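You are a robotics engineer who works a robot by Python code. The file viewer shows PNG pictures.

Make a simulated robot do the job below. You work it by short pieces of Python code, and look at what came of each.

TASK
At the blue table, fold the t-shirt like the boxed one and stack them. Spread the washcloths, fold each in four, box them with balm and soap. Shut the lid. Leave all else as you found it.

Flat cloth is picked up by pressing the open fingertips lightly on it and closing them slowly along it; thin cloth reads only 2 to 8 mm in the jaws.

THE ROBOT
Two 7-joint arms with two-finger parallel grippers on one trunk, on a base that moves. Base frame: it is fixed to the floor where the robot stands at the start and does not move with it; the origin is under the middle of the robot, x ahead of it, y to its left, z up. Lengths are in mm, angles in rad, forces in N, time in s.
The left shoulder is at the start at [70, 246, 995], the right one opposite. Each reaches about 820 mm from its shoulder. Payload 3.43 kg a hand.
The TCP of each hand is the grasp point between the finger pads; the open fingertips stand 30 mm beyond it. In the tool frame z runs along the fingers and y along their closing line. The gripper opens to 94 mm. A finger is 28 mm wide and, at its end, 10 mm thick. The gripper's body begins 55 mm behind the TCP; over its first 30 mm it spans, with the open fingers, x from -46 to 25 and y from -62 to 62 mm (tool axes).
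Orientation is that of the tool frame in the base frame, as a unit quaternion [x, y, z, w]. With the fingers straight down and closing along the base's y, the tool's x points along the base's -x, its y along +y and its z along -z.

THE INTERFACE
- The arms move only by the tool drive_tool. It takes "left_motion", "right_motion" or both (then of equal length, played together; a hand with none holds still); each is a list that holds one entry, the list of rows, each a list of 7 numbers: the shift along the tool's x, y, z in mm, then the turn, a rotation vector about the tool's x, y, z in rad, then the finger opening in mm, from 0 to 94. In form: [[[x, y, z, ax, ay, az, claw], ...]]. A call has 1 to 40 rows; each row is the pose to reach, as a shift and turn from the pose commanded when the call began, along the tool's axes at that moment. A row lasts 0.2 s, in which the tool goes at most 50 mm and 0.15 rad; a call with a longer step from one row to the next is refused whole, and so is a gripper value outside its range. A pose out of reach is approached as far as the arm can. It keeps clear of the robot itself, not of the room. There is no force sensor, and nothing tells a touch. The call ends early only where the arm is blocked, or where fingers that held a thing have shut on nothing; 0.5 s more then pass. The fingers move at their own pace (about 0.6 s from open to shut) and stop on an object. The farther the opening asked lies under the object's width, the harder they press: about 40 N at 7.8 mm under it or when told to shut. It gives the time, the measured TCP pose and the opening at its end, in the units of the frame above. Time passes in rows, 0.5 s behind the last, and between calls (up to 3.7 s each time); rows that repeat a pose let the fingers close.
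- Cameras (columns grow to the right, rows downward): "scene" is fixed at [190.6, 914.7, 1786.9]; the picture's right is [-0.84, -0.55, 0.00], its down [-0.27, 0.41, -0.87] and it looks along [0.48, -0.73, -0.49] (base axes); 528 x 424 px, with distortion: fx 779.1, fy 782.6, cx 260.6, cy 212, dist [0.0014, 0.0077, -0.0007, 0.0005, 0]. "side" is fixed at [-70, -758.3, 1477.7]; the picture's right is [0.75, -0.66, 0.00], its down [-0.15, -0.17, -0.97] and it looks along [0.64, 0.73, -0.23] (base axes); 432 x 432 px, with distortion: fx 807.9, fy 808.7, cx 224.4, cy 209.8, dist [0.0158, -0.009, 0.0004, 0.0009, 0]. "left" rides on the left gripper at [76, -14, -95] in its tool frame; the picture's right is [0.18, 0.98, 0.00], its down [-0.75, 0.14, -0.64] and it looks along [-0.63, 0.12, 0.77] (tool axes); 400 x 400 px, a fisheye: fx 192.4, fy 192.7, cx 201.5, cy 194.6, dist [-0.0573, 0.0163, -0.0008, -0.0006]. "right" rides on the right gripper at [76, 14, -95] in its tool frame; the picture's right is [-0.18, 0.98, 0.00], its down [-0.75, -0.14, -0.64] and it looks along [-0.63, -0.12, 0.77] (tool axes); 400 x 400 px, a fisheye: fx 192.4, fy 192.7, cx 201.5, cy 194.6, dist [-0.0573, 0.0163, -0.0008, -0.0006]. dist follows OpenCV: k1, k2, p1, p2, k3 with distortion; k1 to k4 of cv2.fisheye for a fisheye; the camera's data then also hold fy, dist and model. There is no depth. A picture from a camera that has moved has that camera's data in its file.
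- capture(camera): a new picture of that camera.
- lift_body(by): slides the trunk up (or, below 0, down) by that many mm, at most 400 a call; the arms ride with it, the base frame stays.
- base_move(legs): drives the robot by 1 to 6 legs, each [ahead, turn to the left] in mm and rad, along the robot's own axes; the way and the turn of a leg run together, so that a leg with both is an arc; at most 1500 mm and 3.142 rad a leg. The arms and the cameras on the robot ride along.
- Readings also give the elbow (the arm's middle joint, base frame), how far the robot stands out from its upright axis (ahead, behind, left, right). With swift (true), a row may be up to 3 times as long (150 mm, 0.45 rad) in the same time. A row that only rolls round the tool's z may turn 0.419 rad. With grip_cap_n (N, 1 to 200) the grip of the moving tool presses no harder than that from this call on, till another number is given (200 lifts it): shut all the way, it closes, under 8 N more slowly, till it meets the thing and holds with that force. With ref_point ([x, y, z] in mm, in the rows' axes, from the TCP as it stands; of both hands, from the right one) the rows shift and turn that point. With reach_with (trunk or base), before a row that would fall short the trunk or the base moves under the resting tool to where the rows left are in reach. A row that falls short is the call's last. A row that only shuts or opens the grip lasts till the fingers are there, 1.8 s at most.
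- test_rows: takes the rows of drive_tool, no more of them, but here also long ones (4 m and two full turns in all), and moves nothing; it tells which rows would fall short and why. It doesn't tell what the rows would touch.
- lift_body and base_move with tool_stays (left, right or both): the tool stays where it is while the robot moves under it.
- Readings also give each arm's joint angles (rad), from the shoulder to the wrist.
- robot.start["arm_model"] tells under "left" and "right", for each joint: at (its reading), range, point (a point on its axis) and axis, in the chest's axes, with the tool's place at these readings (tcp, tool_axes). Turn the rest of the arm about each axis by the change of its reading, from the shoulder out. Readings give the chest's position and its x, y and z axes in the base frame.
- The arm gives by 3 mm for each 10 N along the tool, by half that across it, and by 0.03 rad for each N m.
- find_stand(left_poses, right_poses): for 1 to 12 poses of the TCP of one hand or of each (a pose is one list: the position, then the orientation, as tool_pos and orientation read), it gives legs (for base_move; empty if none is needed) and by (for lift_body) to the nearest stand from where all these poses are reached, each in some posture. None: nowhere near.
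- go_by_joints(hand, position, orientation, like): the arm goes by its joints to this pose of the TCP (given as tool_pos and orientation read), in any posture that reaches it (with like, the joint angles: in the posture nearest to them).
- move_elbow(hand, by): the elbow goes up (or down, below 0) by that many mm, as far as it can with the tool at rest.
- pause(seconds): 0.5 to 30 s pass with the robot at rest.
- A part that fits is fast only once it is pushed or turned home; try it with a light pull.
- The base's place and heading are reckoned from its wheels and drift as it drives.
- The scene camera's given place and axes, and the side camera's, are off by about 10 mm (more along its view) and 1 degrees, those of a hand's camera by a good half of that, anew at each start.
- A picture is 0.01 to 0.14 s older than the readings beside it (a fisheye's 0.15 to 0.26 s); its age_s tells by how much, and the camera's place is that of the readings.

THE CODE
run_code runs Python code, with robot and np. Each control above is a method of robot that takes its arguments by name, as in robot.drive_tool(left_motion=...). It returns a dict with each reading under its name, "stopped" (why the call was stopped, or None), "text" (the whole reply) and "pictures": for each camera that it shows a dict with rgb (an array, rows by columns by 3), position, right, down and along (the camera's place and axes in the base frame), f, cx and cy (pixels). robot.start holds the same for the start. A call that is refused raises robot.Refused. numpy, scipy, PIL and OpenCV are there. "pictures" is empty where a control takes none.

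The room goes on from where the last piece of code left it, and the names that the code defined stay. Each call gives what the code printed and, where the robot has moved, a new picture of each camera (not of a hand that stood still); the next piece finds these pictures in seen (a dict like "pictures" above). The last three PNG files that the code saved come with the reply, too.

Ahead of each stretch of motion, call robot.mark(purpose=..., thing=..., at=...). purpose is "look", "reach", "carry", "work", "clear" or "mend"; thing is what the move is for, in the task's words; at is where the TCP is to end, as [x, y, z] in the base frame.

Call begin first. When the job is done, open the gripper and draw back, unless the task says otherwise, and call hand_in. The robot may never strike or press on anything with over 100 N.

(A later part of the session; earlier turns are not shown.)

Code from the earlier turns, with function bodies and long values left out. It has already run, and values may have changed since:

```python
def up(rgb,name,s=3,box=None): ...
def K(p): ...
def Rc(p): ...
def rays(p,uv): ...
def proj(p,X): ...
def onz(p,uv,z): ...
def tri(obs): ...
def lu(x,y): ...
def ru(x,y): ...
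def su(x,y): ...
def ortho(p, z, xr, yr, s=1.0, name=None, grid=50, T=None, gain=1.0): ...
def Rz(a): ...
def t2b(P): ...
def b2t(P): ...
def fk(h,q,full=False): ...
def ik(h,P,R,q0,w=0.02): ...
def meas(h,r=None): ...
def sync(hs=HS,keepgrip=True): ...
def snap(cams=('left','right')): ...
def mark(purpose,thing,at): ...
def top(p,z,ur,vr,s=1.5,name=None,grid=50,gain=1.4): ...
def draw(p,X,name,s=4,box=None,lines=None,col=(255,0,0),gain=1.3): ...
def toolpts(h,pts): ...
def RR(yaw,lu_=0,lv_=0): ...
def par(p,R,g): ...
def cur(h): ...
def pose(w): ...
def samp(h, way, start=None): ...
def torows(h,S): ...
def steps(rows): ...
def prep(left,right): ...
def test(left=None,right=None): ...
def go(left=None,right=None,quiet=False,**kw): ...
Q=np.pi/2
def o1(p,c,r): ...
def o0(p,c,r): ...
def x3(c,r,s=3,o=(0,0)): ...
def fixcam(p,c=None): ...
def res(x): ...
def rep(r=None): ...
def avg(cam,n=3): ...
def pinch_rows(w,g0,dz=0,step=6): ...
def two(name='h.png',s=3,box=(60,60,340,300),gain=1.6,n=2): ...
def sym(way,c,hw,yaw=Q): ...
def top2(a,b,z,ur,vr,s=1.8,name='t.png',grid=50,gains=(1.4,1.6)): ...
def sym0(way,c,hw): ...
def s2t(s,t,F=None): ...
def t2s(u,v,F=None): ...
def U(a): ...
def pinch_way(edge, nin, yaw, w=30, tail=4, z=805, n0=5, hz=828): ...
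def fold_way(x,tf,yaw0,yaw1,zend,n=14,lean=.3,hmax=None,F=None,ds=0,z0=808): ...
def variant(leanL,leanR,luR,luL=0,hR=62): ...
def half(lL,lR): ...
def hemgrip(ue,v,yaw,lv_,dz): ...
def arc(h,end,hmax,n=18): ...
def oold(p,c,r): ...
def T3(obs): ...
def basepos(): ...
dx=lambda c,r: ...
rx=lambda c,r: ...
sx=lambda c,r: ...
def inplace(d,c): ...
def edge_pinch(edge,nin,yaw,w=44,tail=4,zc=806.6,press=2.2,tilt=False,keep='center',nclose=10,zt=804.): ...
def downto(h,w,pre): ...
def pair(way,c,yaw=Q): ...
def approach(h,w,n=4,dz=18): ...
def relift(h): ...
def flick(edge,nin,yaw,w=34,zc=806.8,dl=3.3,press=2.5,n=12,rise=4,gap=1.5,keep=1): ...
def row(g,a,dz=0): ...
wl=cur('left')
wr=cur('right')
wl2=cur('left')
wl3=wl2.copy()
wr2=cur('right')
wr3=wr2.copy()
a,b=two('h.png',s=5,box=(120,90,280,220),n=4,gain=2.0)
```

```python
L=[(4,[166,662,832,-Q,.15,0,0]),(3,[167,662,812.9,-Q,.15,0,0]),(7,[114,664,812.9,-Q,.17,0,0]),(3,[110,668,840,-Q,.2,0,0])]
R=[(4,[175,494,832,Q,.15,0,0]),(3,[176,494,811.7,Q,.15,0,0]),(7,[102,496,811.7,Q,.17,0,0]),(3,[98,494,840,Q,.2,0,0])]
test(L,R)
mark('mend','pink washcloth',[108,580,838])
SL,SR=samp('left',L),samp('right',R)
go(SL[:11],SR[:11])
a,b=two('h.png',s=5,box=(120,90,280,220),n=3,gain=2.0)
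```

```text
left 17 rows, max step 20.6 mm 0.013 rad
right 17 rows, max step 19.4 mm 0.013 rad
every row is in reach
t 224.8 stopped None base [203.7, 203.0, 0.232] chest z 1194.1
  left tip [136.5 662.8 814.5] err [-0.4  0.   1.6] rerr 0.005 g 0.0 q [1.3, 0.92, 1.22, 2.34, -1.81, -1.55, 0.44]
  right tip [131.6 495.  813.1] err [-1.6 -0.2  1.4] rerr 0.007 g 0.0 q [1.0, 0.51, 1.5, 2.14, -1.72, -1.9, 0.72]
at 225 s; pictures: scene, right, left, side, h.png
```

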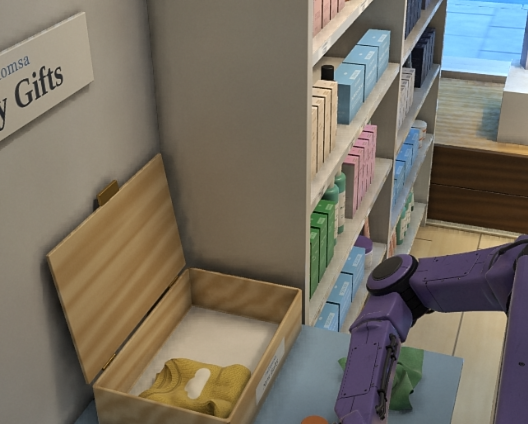

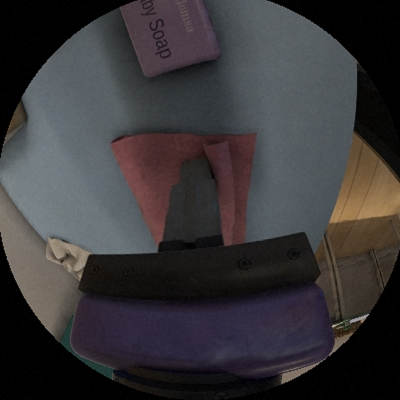

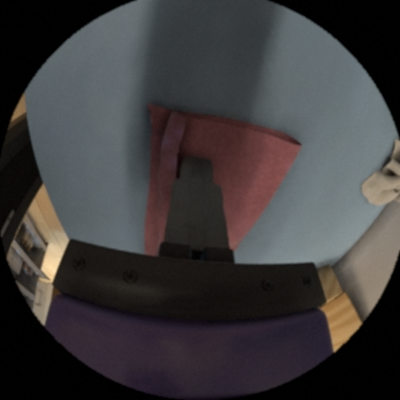

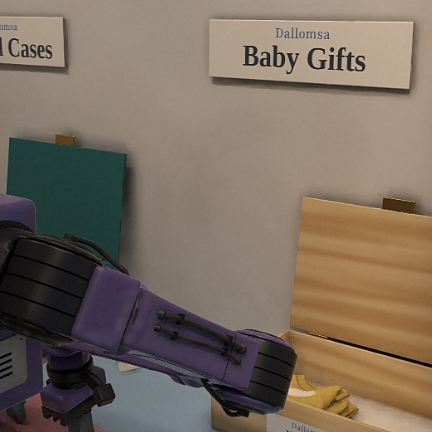

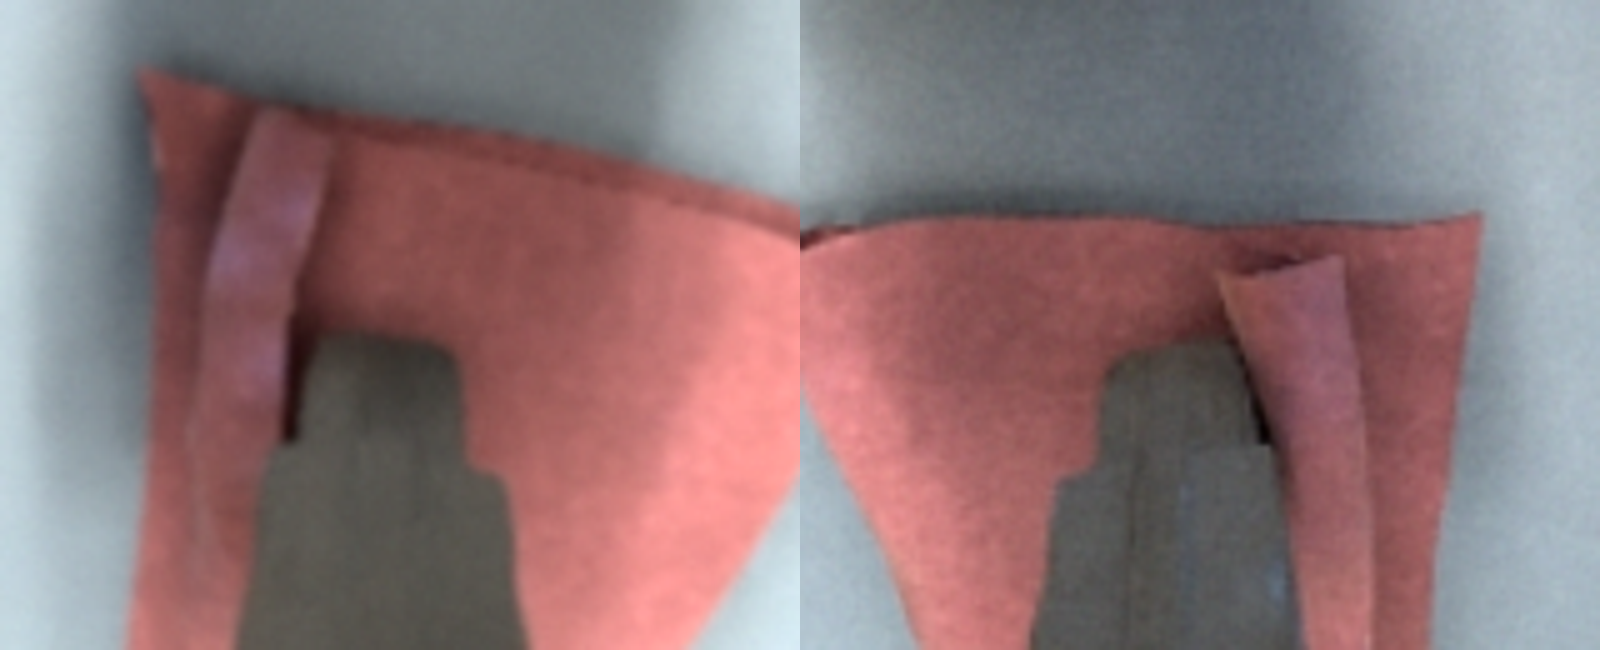

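```python
L=[(5,[108,664,812.5,-Q,.19,0,0]),(3,[106,668,842,-Q,.22,0,10])]
R=[(5,[96,496,811.7,Q,.17,0,0]),(3,[94,494,842,Q,.2,0,10])]
test(L,R)
go(L,R)
a,b=two('h.png',s=4,box=(110,70,310,230),n=3,gain=2.0)
top2(a,b,810,(60,260),(430,740),s=2.4,name='t.png')
```

```text
left 8 rows, max step 14.3 mm 0.013 rad
right 8 rows, max step 14.6 mm 0.014 rad
every row is in reach
t 227.0 stopped None base [203.7, 203.0, 0.232] chest z 1194.5
  left tip [107.1 668.1 841.6] err [ 1.3  0.  -0.4] rerr 0.009 g 9.6 q [1.34, 0.98, 1.18, 2.51, -1.86, -1.63, 0.57]
  right tip [ 93.  494.3 844.3] err [-0.8  0.3  2.3] rerr 0.008 g 10.0 q [1.04, 0.49, 1.46, 2.3, -1.66, -2.05, 0.94]
at 227 s; pictures: scene, right, left, side, h.png, t.png
```

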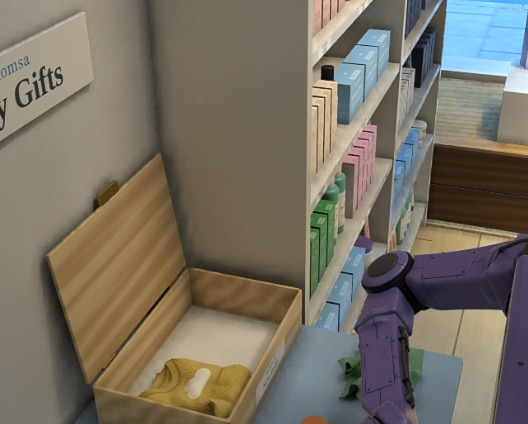

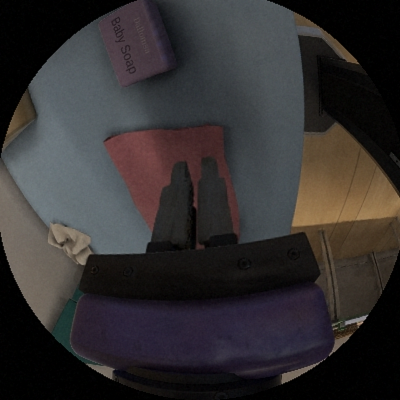

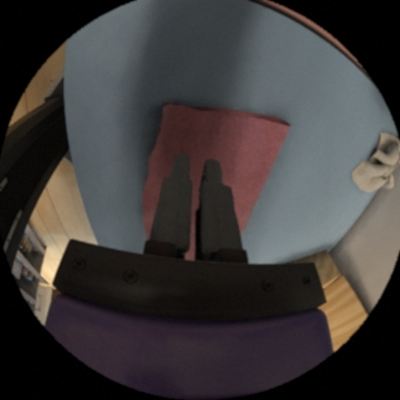

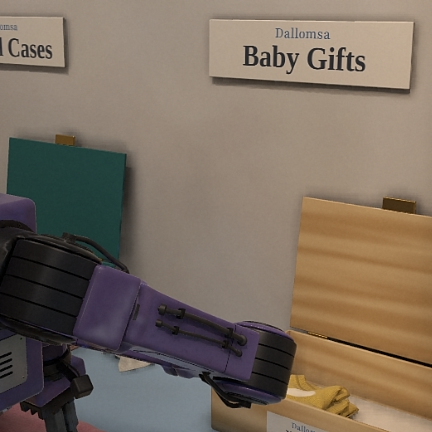

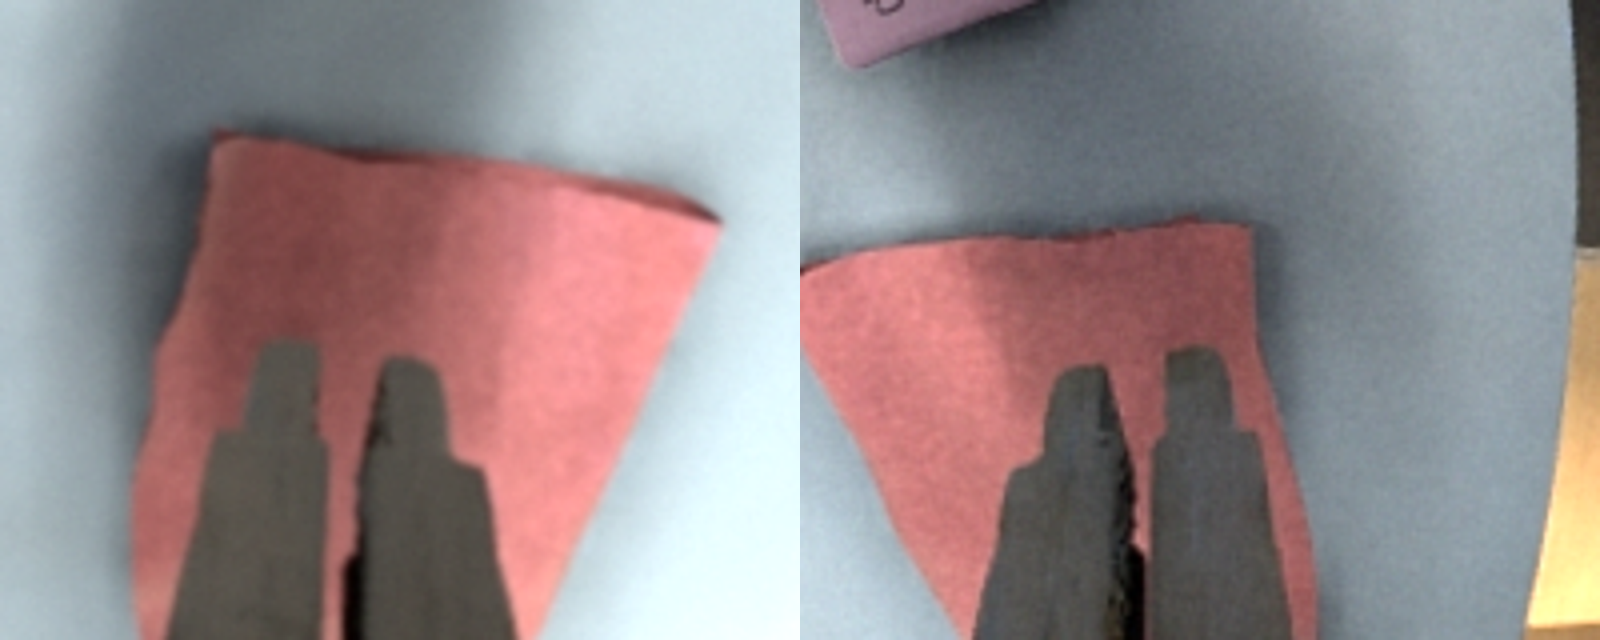

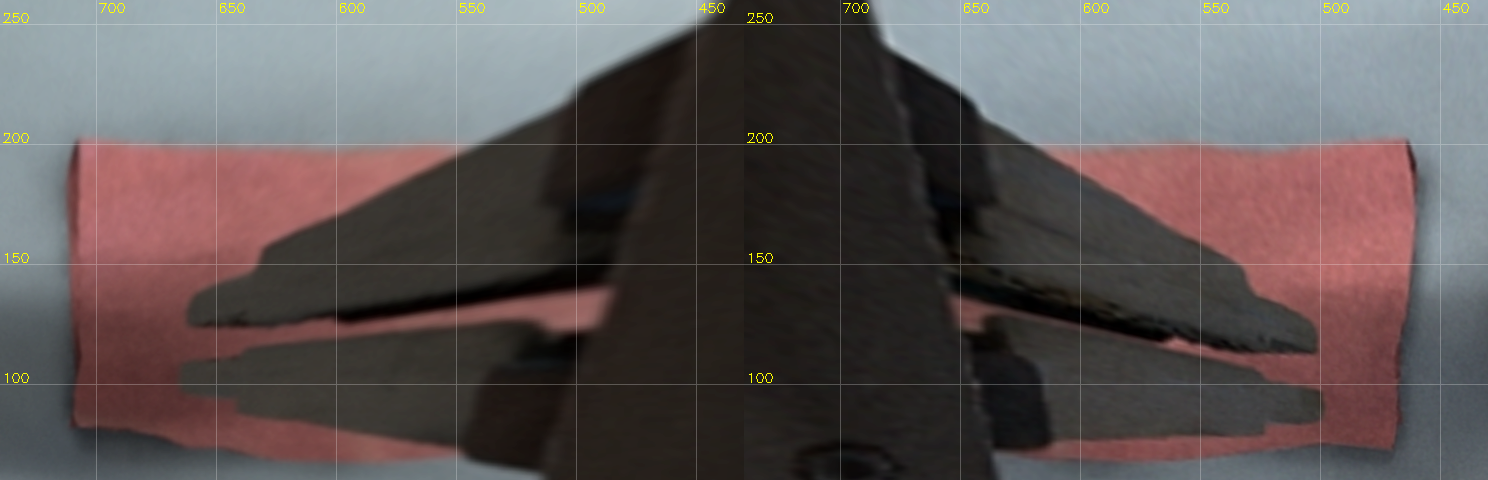

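```python
EP=edge_pinch((139,711),(0,-1),0,w=42,tilt=True,zc=810.6,press=2.2,nclose=8)
w0=EP[0].copy(); w0[2]=835
L=[(6,[140,680,862,-.8,.1,-.05,30]),(8,w0)]
R=[(6,[135,400,900,1.0,.1,0,30]),(8,[150,320,910,0.1,0,0,46])]
test(L,R)
mark('reach','pink washcloth',[139,690,833])
go(L,R)
a,b=two('h.png',s=2,box=(0,0,400,400),n=3,gain=1.8)
top2(a,b,810,(40,260),(430,760),s=2.2,name='t.png')
```

```text
left 14 rows, max step 10.5 mm 0.173 rad
right 14 rows, max step 26.9 mm 0.150 rad
every row is in reach
Traceback (most recent call last):
  File "code90", line 7, in <module>
    go(L,R)
    ~~^^^^^
  File "code8", line 40, in go
    assert a<=50*m and b<=0.15*m,(h,a,b)
           ^^^^^^^^^^^^^^^^^^^^^
AssertionError: ('left', np.float64(10.532452237857553), np.float64(0.17341432134762869))
at 227 s; pictures: scene, side
```

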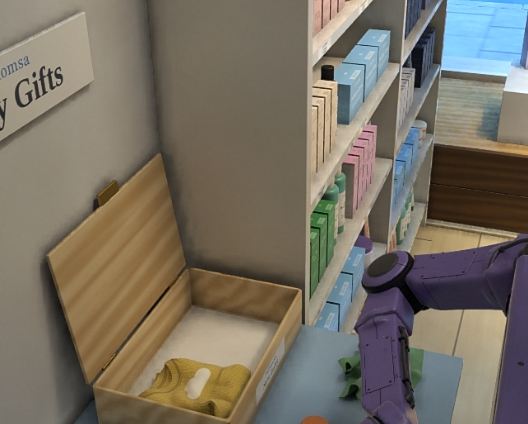

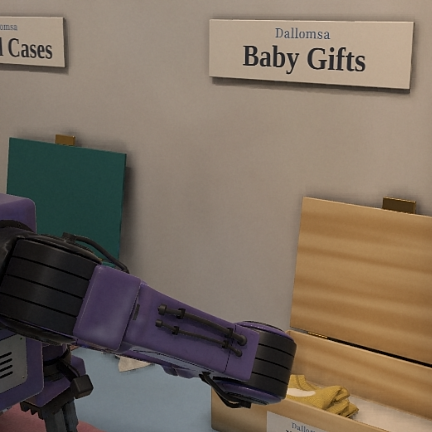

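```python
L=[(8,[140,680,862,-.8,.1,-.05,30]),(8,w0)]
R=[(7,[135,400,900,0.95,.1,0,30]),(9,[150,320,910,0.1,0,0,46])]
go(L,R)
a,b=two('h.png',s=2,box=(0,0,400,400),n=3,gain=1.8)
top2(a,b,810,(40,260),(430,760),s=2.2,name='t.png')
```

```text
t 230.8 stopped None base [203.7, 203.0, 0.232] chest z 1194.6
  left tip [138.8 692.3 835.7] err [-0.2  0.6  0.7] rerr 0.009 g 42.6 q [1.33, 1.12, 1.3, 2.33, -1.56, -1.39, 1.65]
  right tip [149.3 320.  911.6] err [-0.6 -0.   1.6] rerr 0.005 g 44.5 q [1.2, 1.2, 1.69, 2.41, -1.24, -1.84, 1.72]
at 231 s; pictures: scene, right, left, side, h.png, t.png
```

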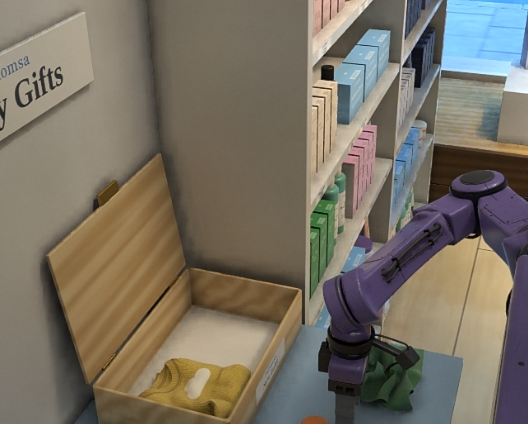

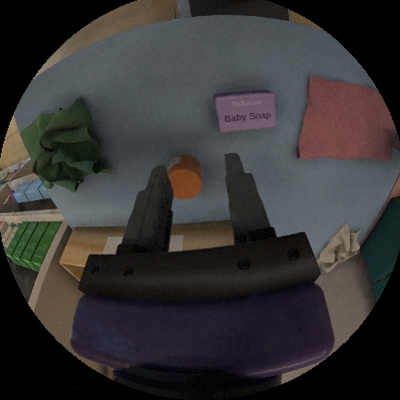

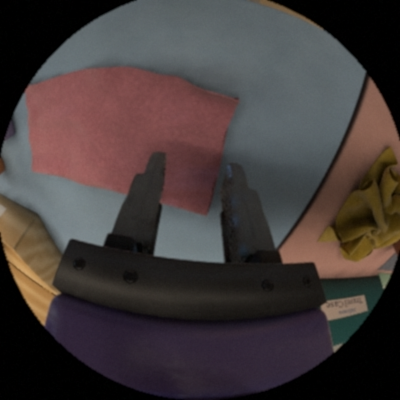

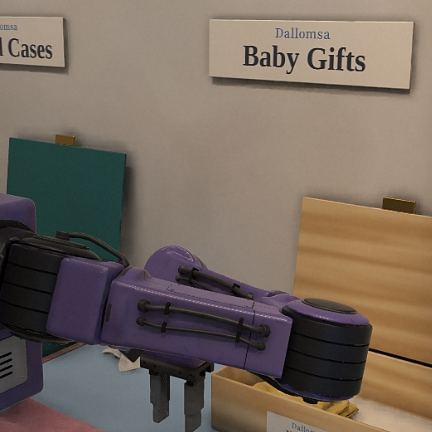

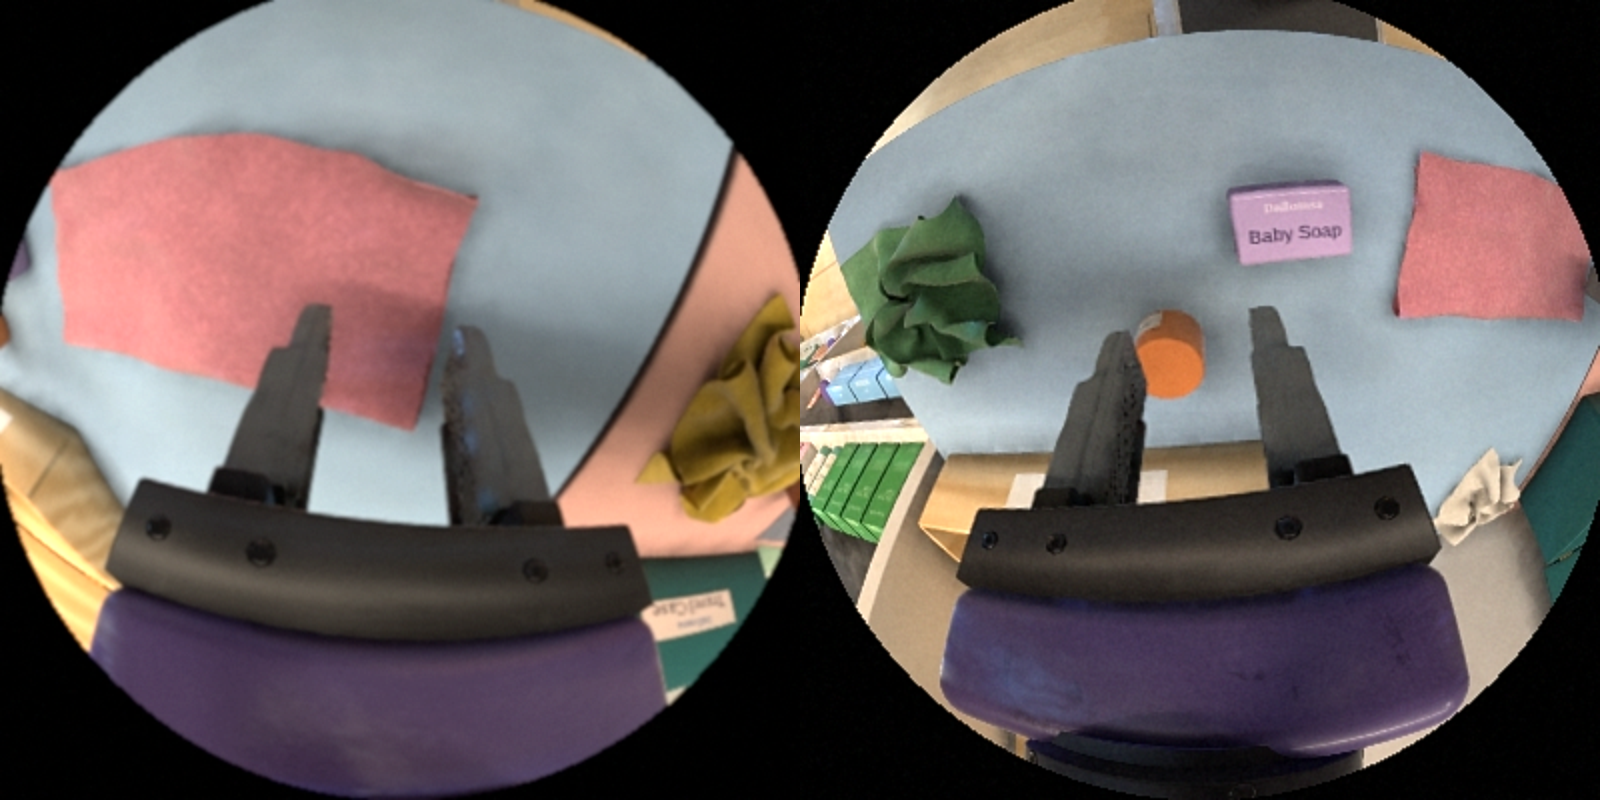

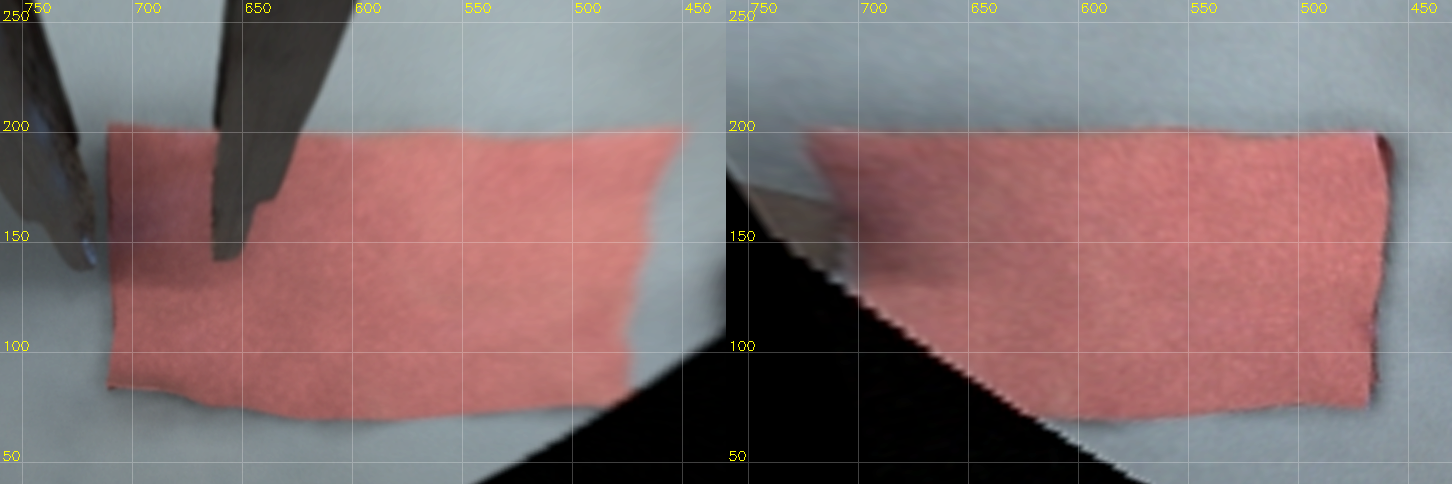

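```python
G_view1=b
EP=edge_pinch((142,710.5),(0,-1),0,w=40,tilt=True,zc=810.6,press=2.2,nclose=8)
w=EP[0].copy(); w[2]+=8
S=np.vstack([samp('left',[(2,w),(2,EP[0])]),EP])
mark('reach','pink washcloth',[142,692,830])
go(S,None)
a=avg('left',3); draw(a,None,'h.png',s=4,box=(60,60,340,260),gain=1.8)
```

```text
t 239.2 stopped None base [203.7, 203.0, 0.232] chest z 1194.8
  left tip [142.  692.9 809.7] err [-0.   0.8  1.5] rerr 0.005 g 5.0 q [1.25, 1.12, 1.3, 2.27, -1.63, -1.3, 1.58]
  right tip [149.1 319.9 911.5] err [-0.8 -0.2  1.5] rerr 0.005 g 44.5 q [1.2, 1.2, 1.69, 2.42, -1.24, -1.84, 1.72]
at 239 s; pictures: scene, left, side, h.png
```

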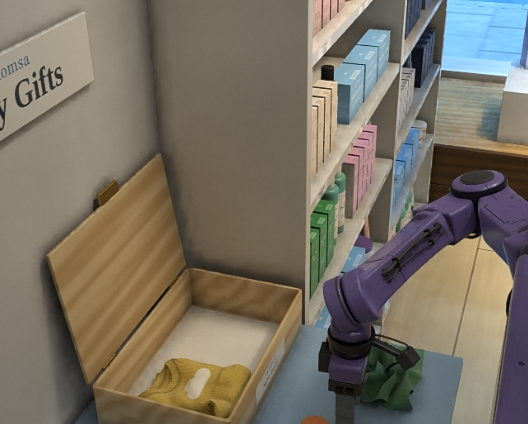

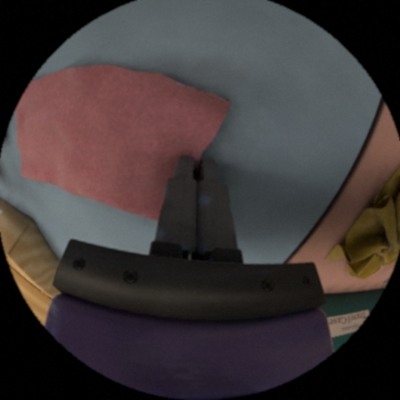

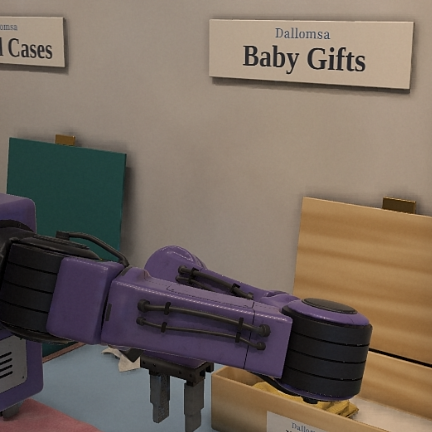

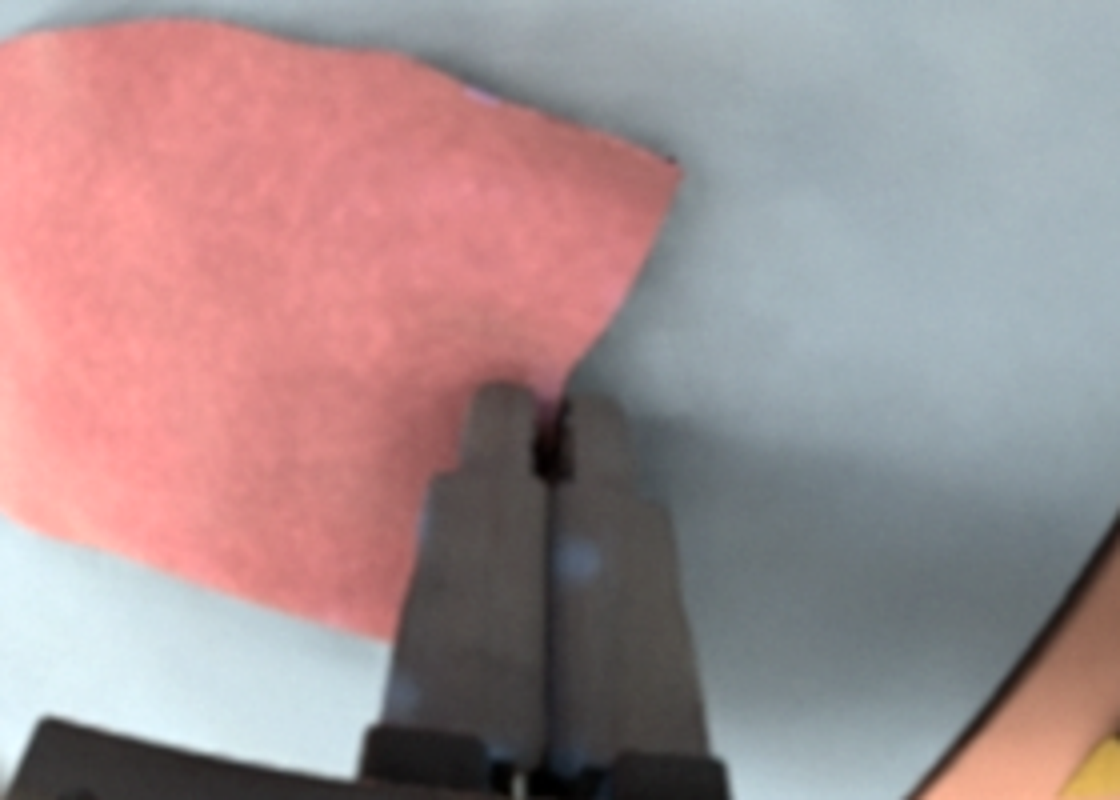

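```python
a,b=avg('left',3),avg('right',3)
top2(a,b,810,(40,260),(410,740),s=2.2,name='t.png')
```

```text
at 239 s; pictures: t.png
```

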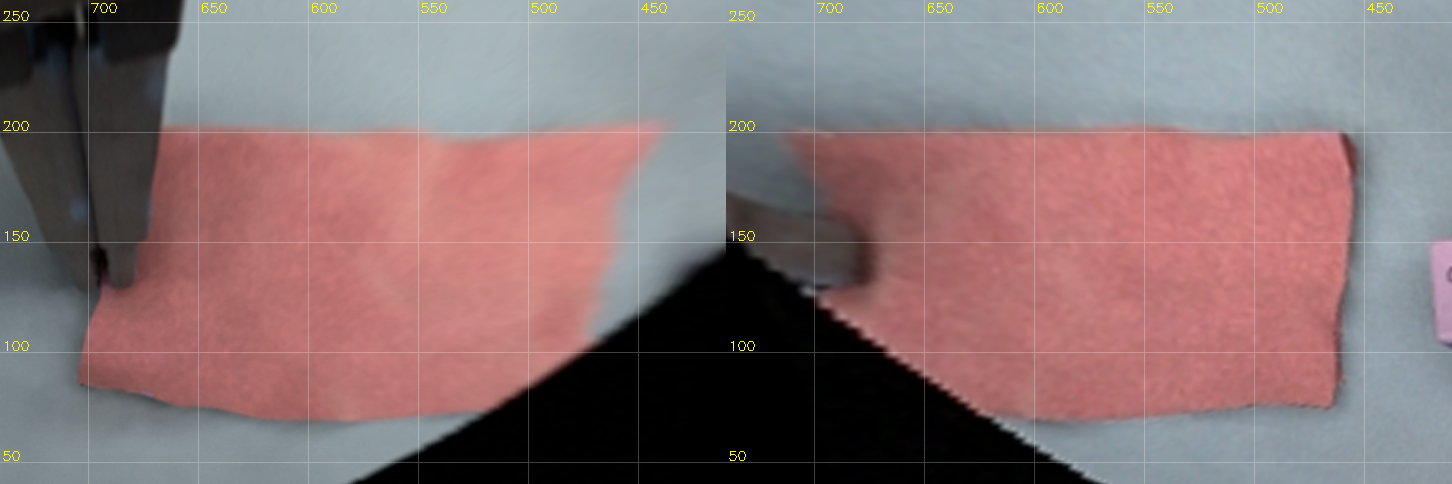

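```python
AL=arc('left',[139,472,824,0,0,0.05,0],82,18)
test(AL,None)
mark('work','pink washcloth',[139,472,849])
go(AL[:9],None)
a,b=two('h.png',s=2,box=(0,0,400,400),n=3,gain=1.8)
draw(b,None,'r.png',s=6,box=(270,40,400,190),gain=2)
```

```text
left 18 rows, max step 25.4 mm 0.015 rad
every row is in reach
t 241.6 stopped None base [203.7, 203.0, 0.232] chest z 1192.8
  left tip [140.  582.3 899.1] err [-0.6  0.3  1. ] rerr 0.004 g 1.6 q [1.49, 0.67, 1.38, 2.25, -1.28, -1.64, 2.08]
  right tip [149.3 319.8 911.5] err [-0.6 -0.2  1.5] rerr 0.005 g 44.5 q [1.21, 1.2, 1.69, 2.42, -1.23, -1.85, 1.72]
at 242 s; pictures: scene, left, side, h.png, r.png
```

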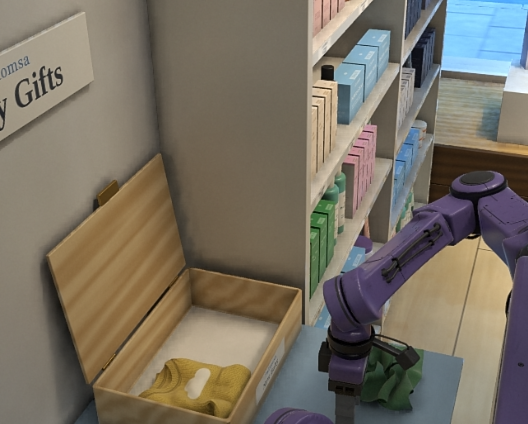

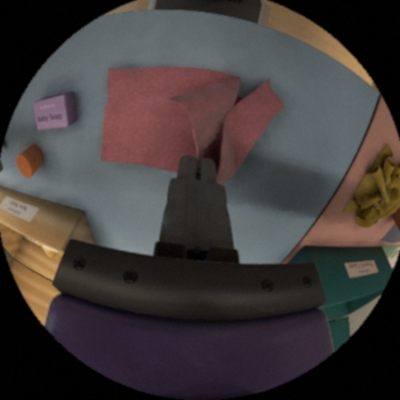

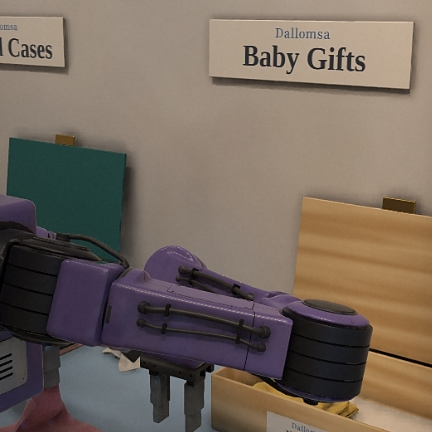

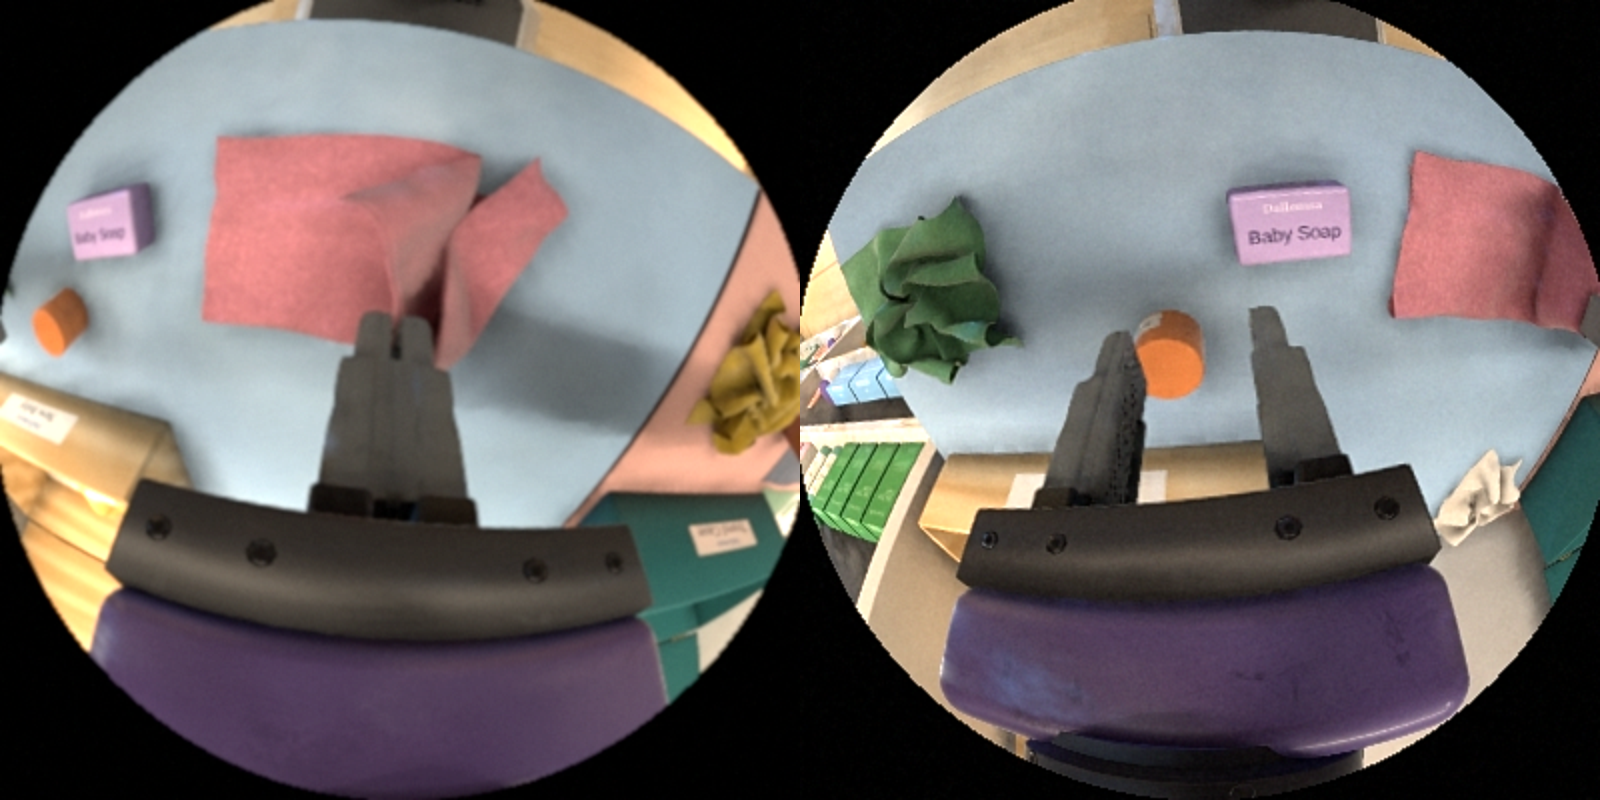

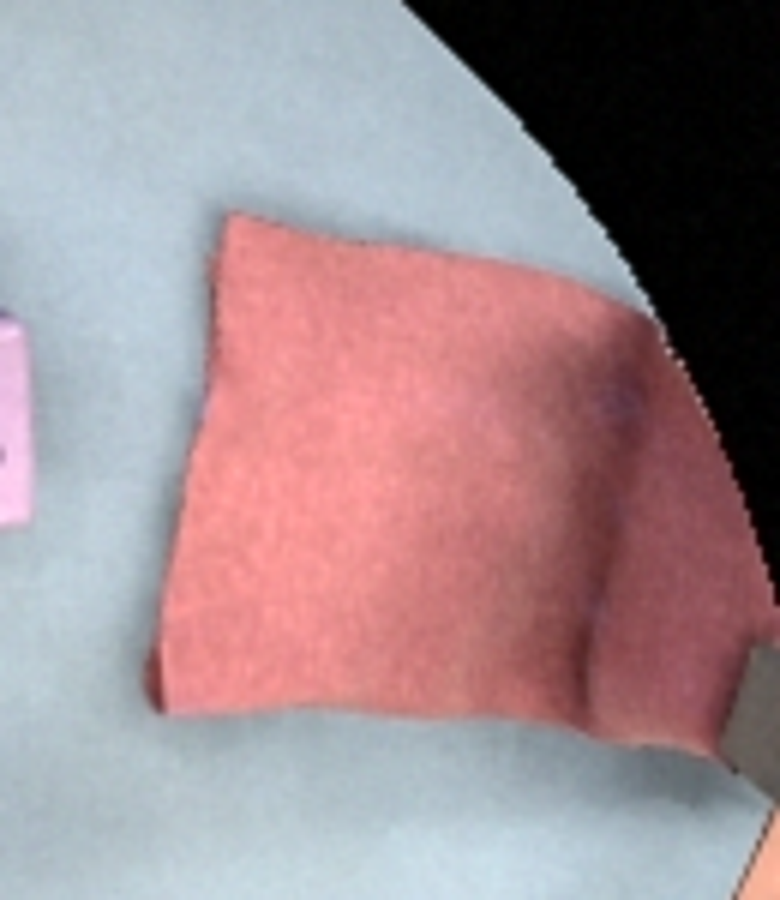

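```python
B=[(4,[141,640,886,0,0,-.1,0]),(4,[142,684,846,0,0,-.16,0])]
mark('mend','pink washcloth',[142,695,838])
go(B,None)
a=avg('left',3); draw(a,None,'h.png',s=4,box=(60,30,340,260),gain=1.8)
```

```text
t 244.1 stopped None base [203.7, 203.0, 0.232] chest z 1194.8
  left tip [141.8 685.1 846.5] err [-0.1  1.1  0.5] rerr 0.005 g 1.6 q [1.33, 1.13, 1.34, 2.33, -1.52, -1.39, 1.62]
  right tip [149.3 319.9 911.4] err [-0.6 -0.1  1.4] rerr 0.005 g 44.5 q [1.2, 1.2, 1.69, 2.42, -1.24, -1.84, 1.72]
at 244 s; pictures: scene, left, side, h.png
```

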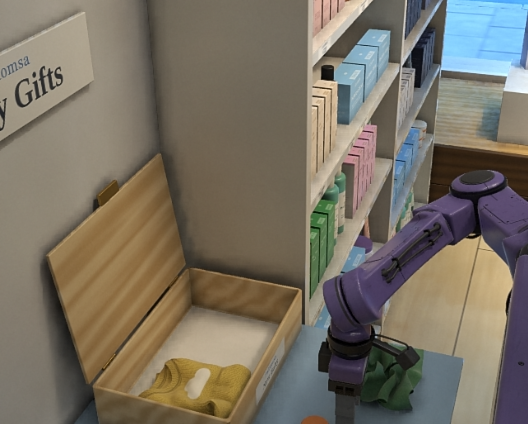

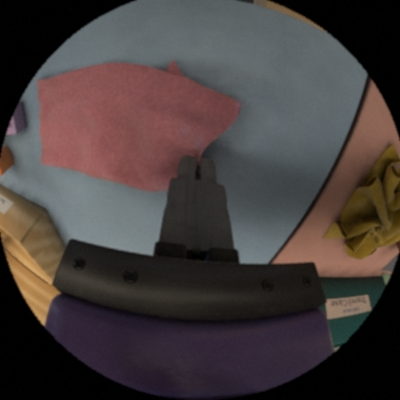

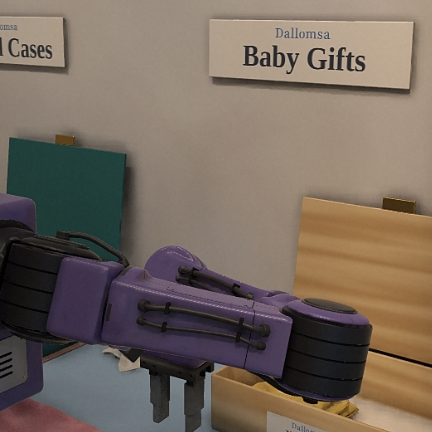

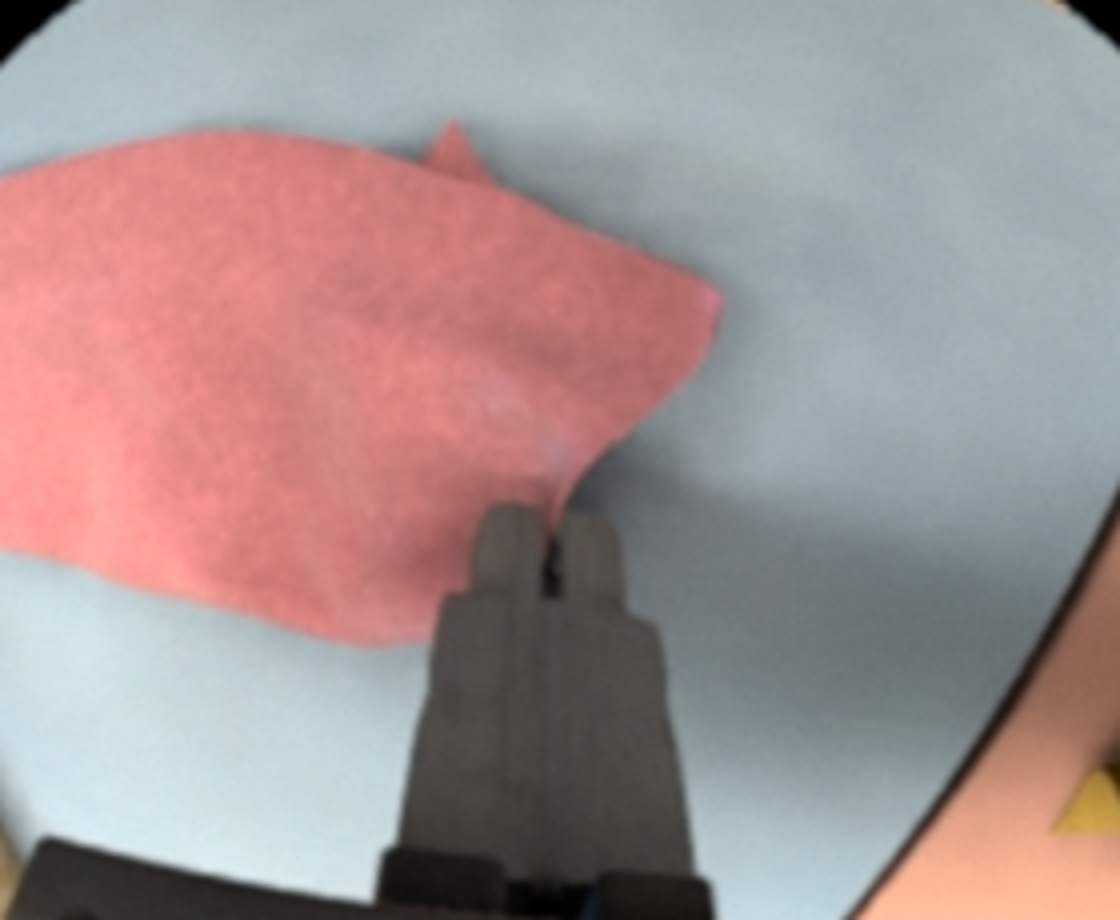

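```python
B=[(4,[141,640,892,0,0,-.1,0]),(3,[140,582,908,0,0,-.05,0]),(4,[139,515,885,0,0,0.02,0]),(4,[138,474,838,0,0,.06,0]),(2,[138,468,820,0,0,.08,0])]
test(B,None)
mark('work','pink washcloth',[138,468,845])
go(B,None)
a,b=two('h.png',s=2,box=(0,0,400,400),n=3,gain=1.8)
top2(a,b,812,(20,260),(410,740),s=2.2,name='t.png')
```

```text
left 17 rows, max step 22.1 mm 0.020 rad
every row is in reach
t 247.8 stopped None base [203.7, 203.0, 0.232] chest z 1194.8
  left tip [137.3 467.8 820.1] err [-0.7 -0.3  0.1] rerr 0.001 g 1.6 q [1.37, 0.12, 1.28, 1.79, -1.33, -1.66, 2.22]
  right tip [149.3 319.7 911.4] err [-0.6 -0.3  1.4] rerr 0.005 g 44.5 q [1.2, 1.2, 1.69, 2.42, -1.24, -1.84, 1.72]
at 248 s; pictures: scene, left, side, h.png, t.png
```

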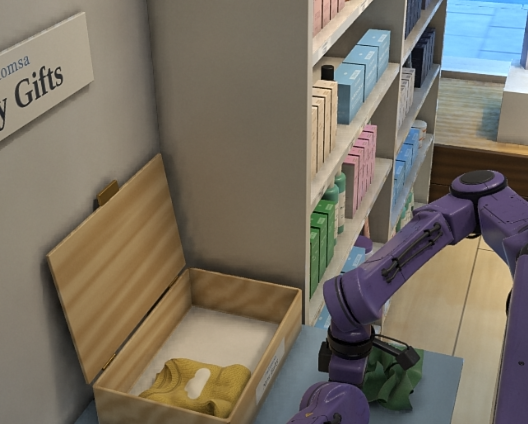

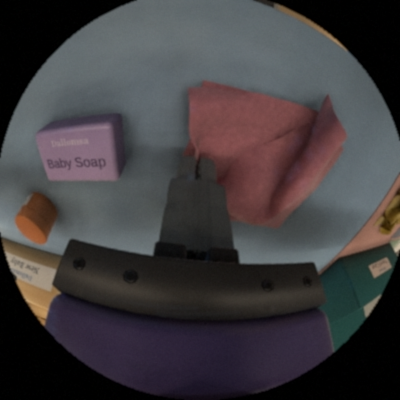

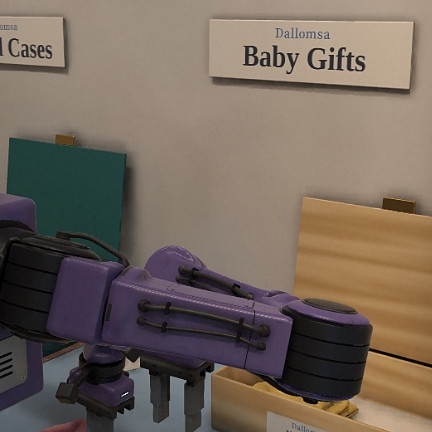

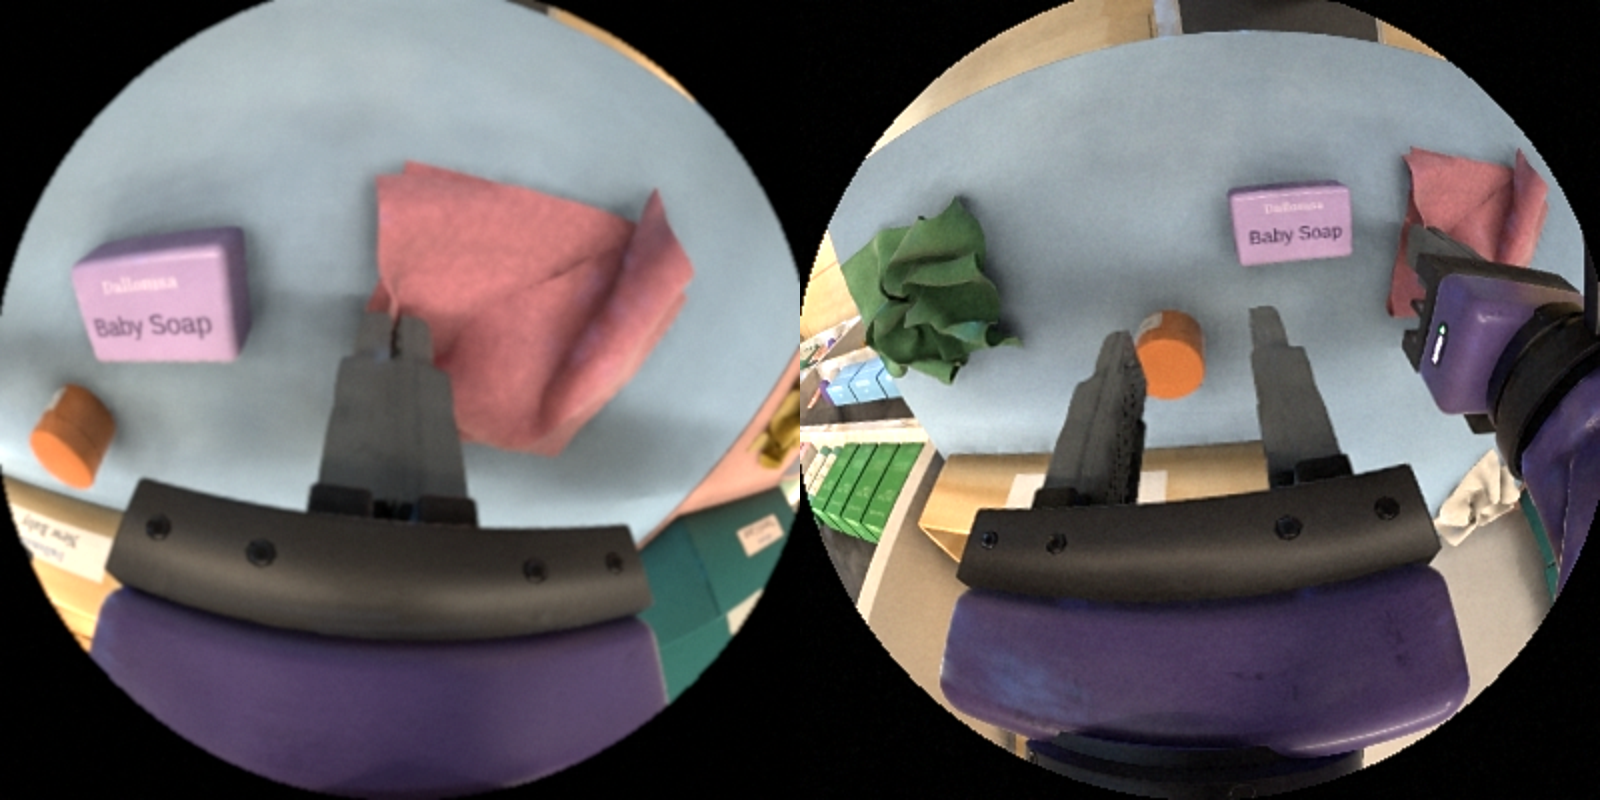

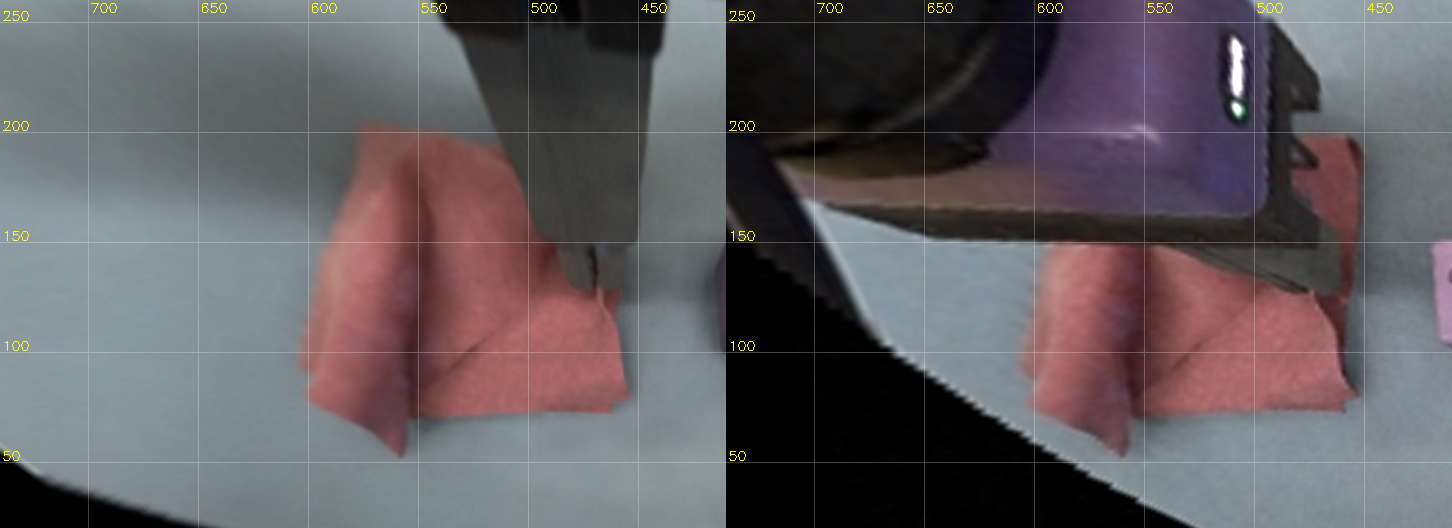

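```python
B=[(2,[138,461,819,0,0,.04,14]),(2,[138,457,828,0,0,.02,20]),(3,[135,480,868,0,0.05,0,26]),(4,[120,545,880,0,0.12,0,34])]
test(B,None)
mark('mend','pink washcloth',[120,545,905])
go(B,None)
a,b=avg('left',4),avg('right',4)
draw(a,None,'h.png',s=6,box=(110,70,300,220),gain=1.9)
draw(b,None,'r.png',s=8,box=(280,55,400,180),gain=2)
top2(a,b,815,(20,240),(420,640),s=3,name='t.png')
```

```text
left 11 rows, max step 22.7 mm 0.023 rad
every row is in reach
t 250.6 stopped None base [203.7, 203.0, 0.232] chest z 1193.6
  left tip [119.4 545.6 880.7] err [-0.7  0.6  0.7] rerr 0.003 g 32.7 q [1.51, 0.45, 1.29, 2.26, -1.43, -1.68, 2.35]
  right tip [149.1 320.  911.5] err [-0.8 -0.1  1.5] rerr 0.005 g 44.5 q [1.21, 1.2, 1.69, 2.42, -1.23, -1.84, 1.72]
at 251 s; pictures: scene, left, side, h.png, r.png, t.png
```

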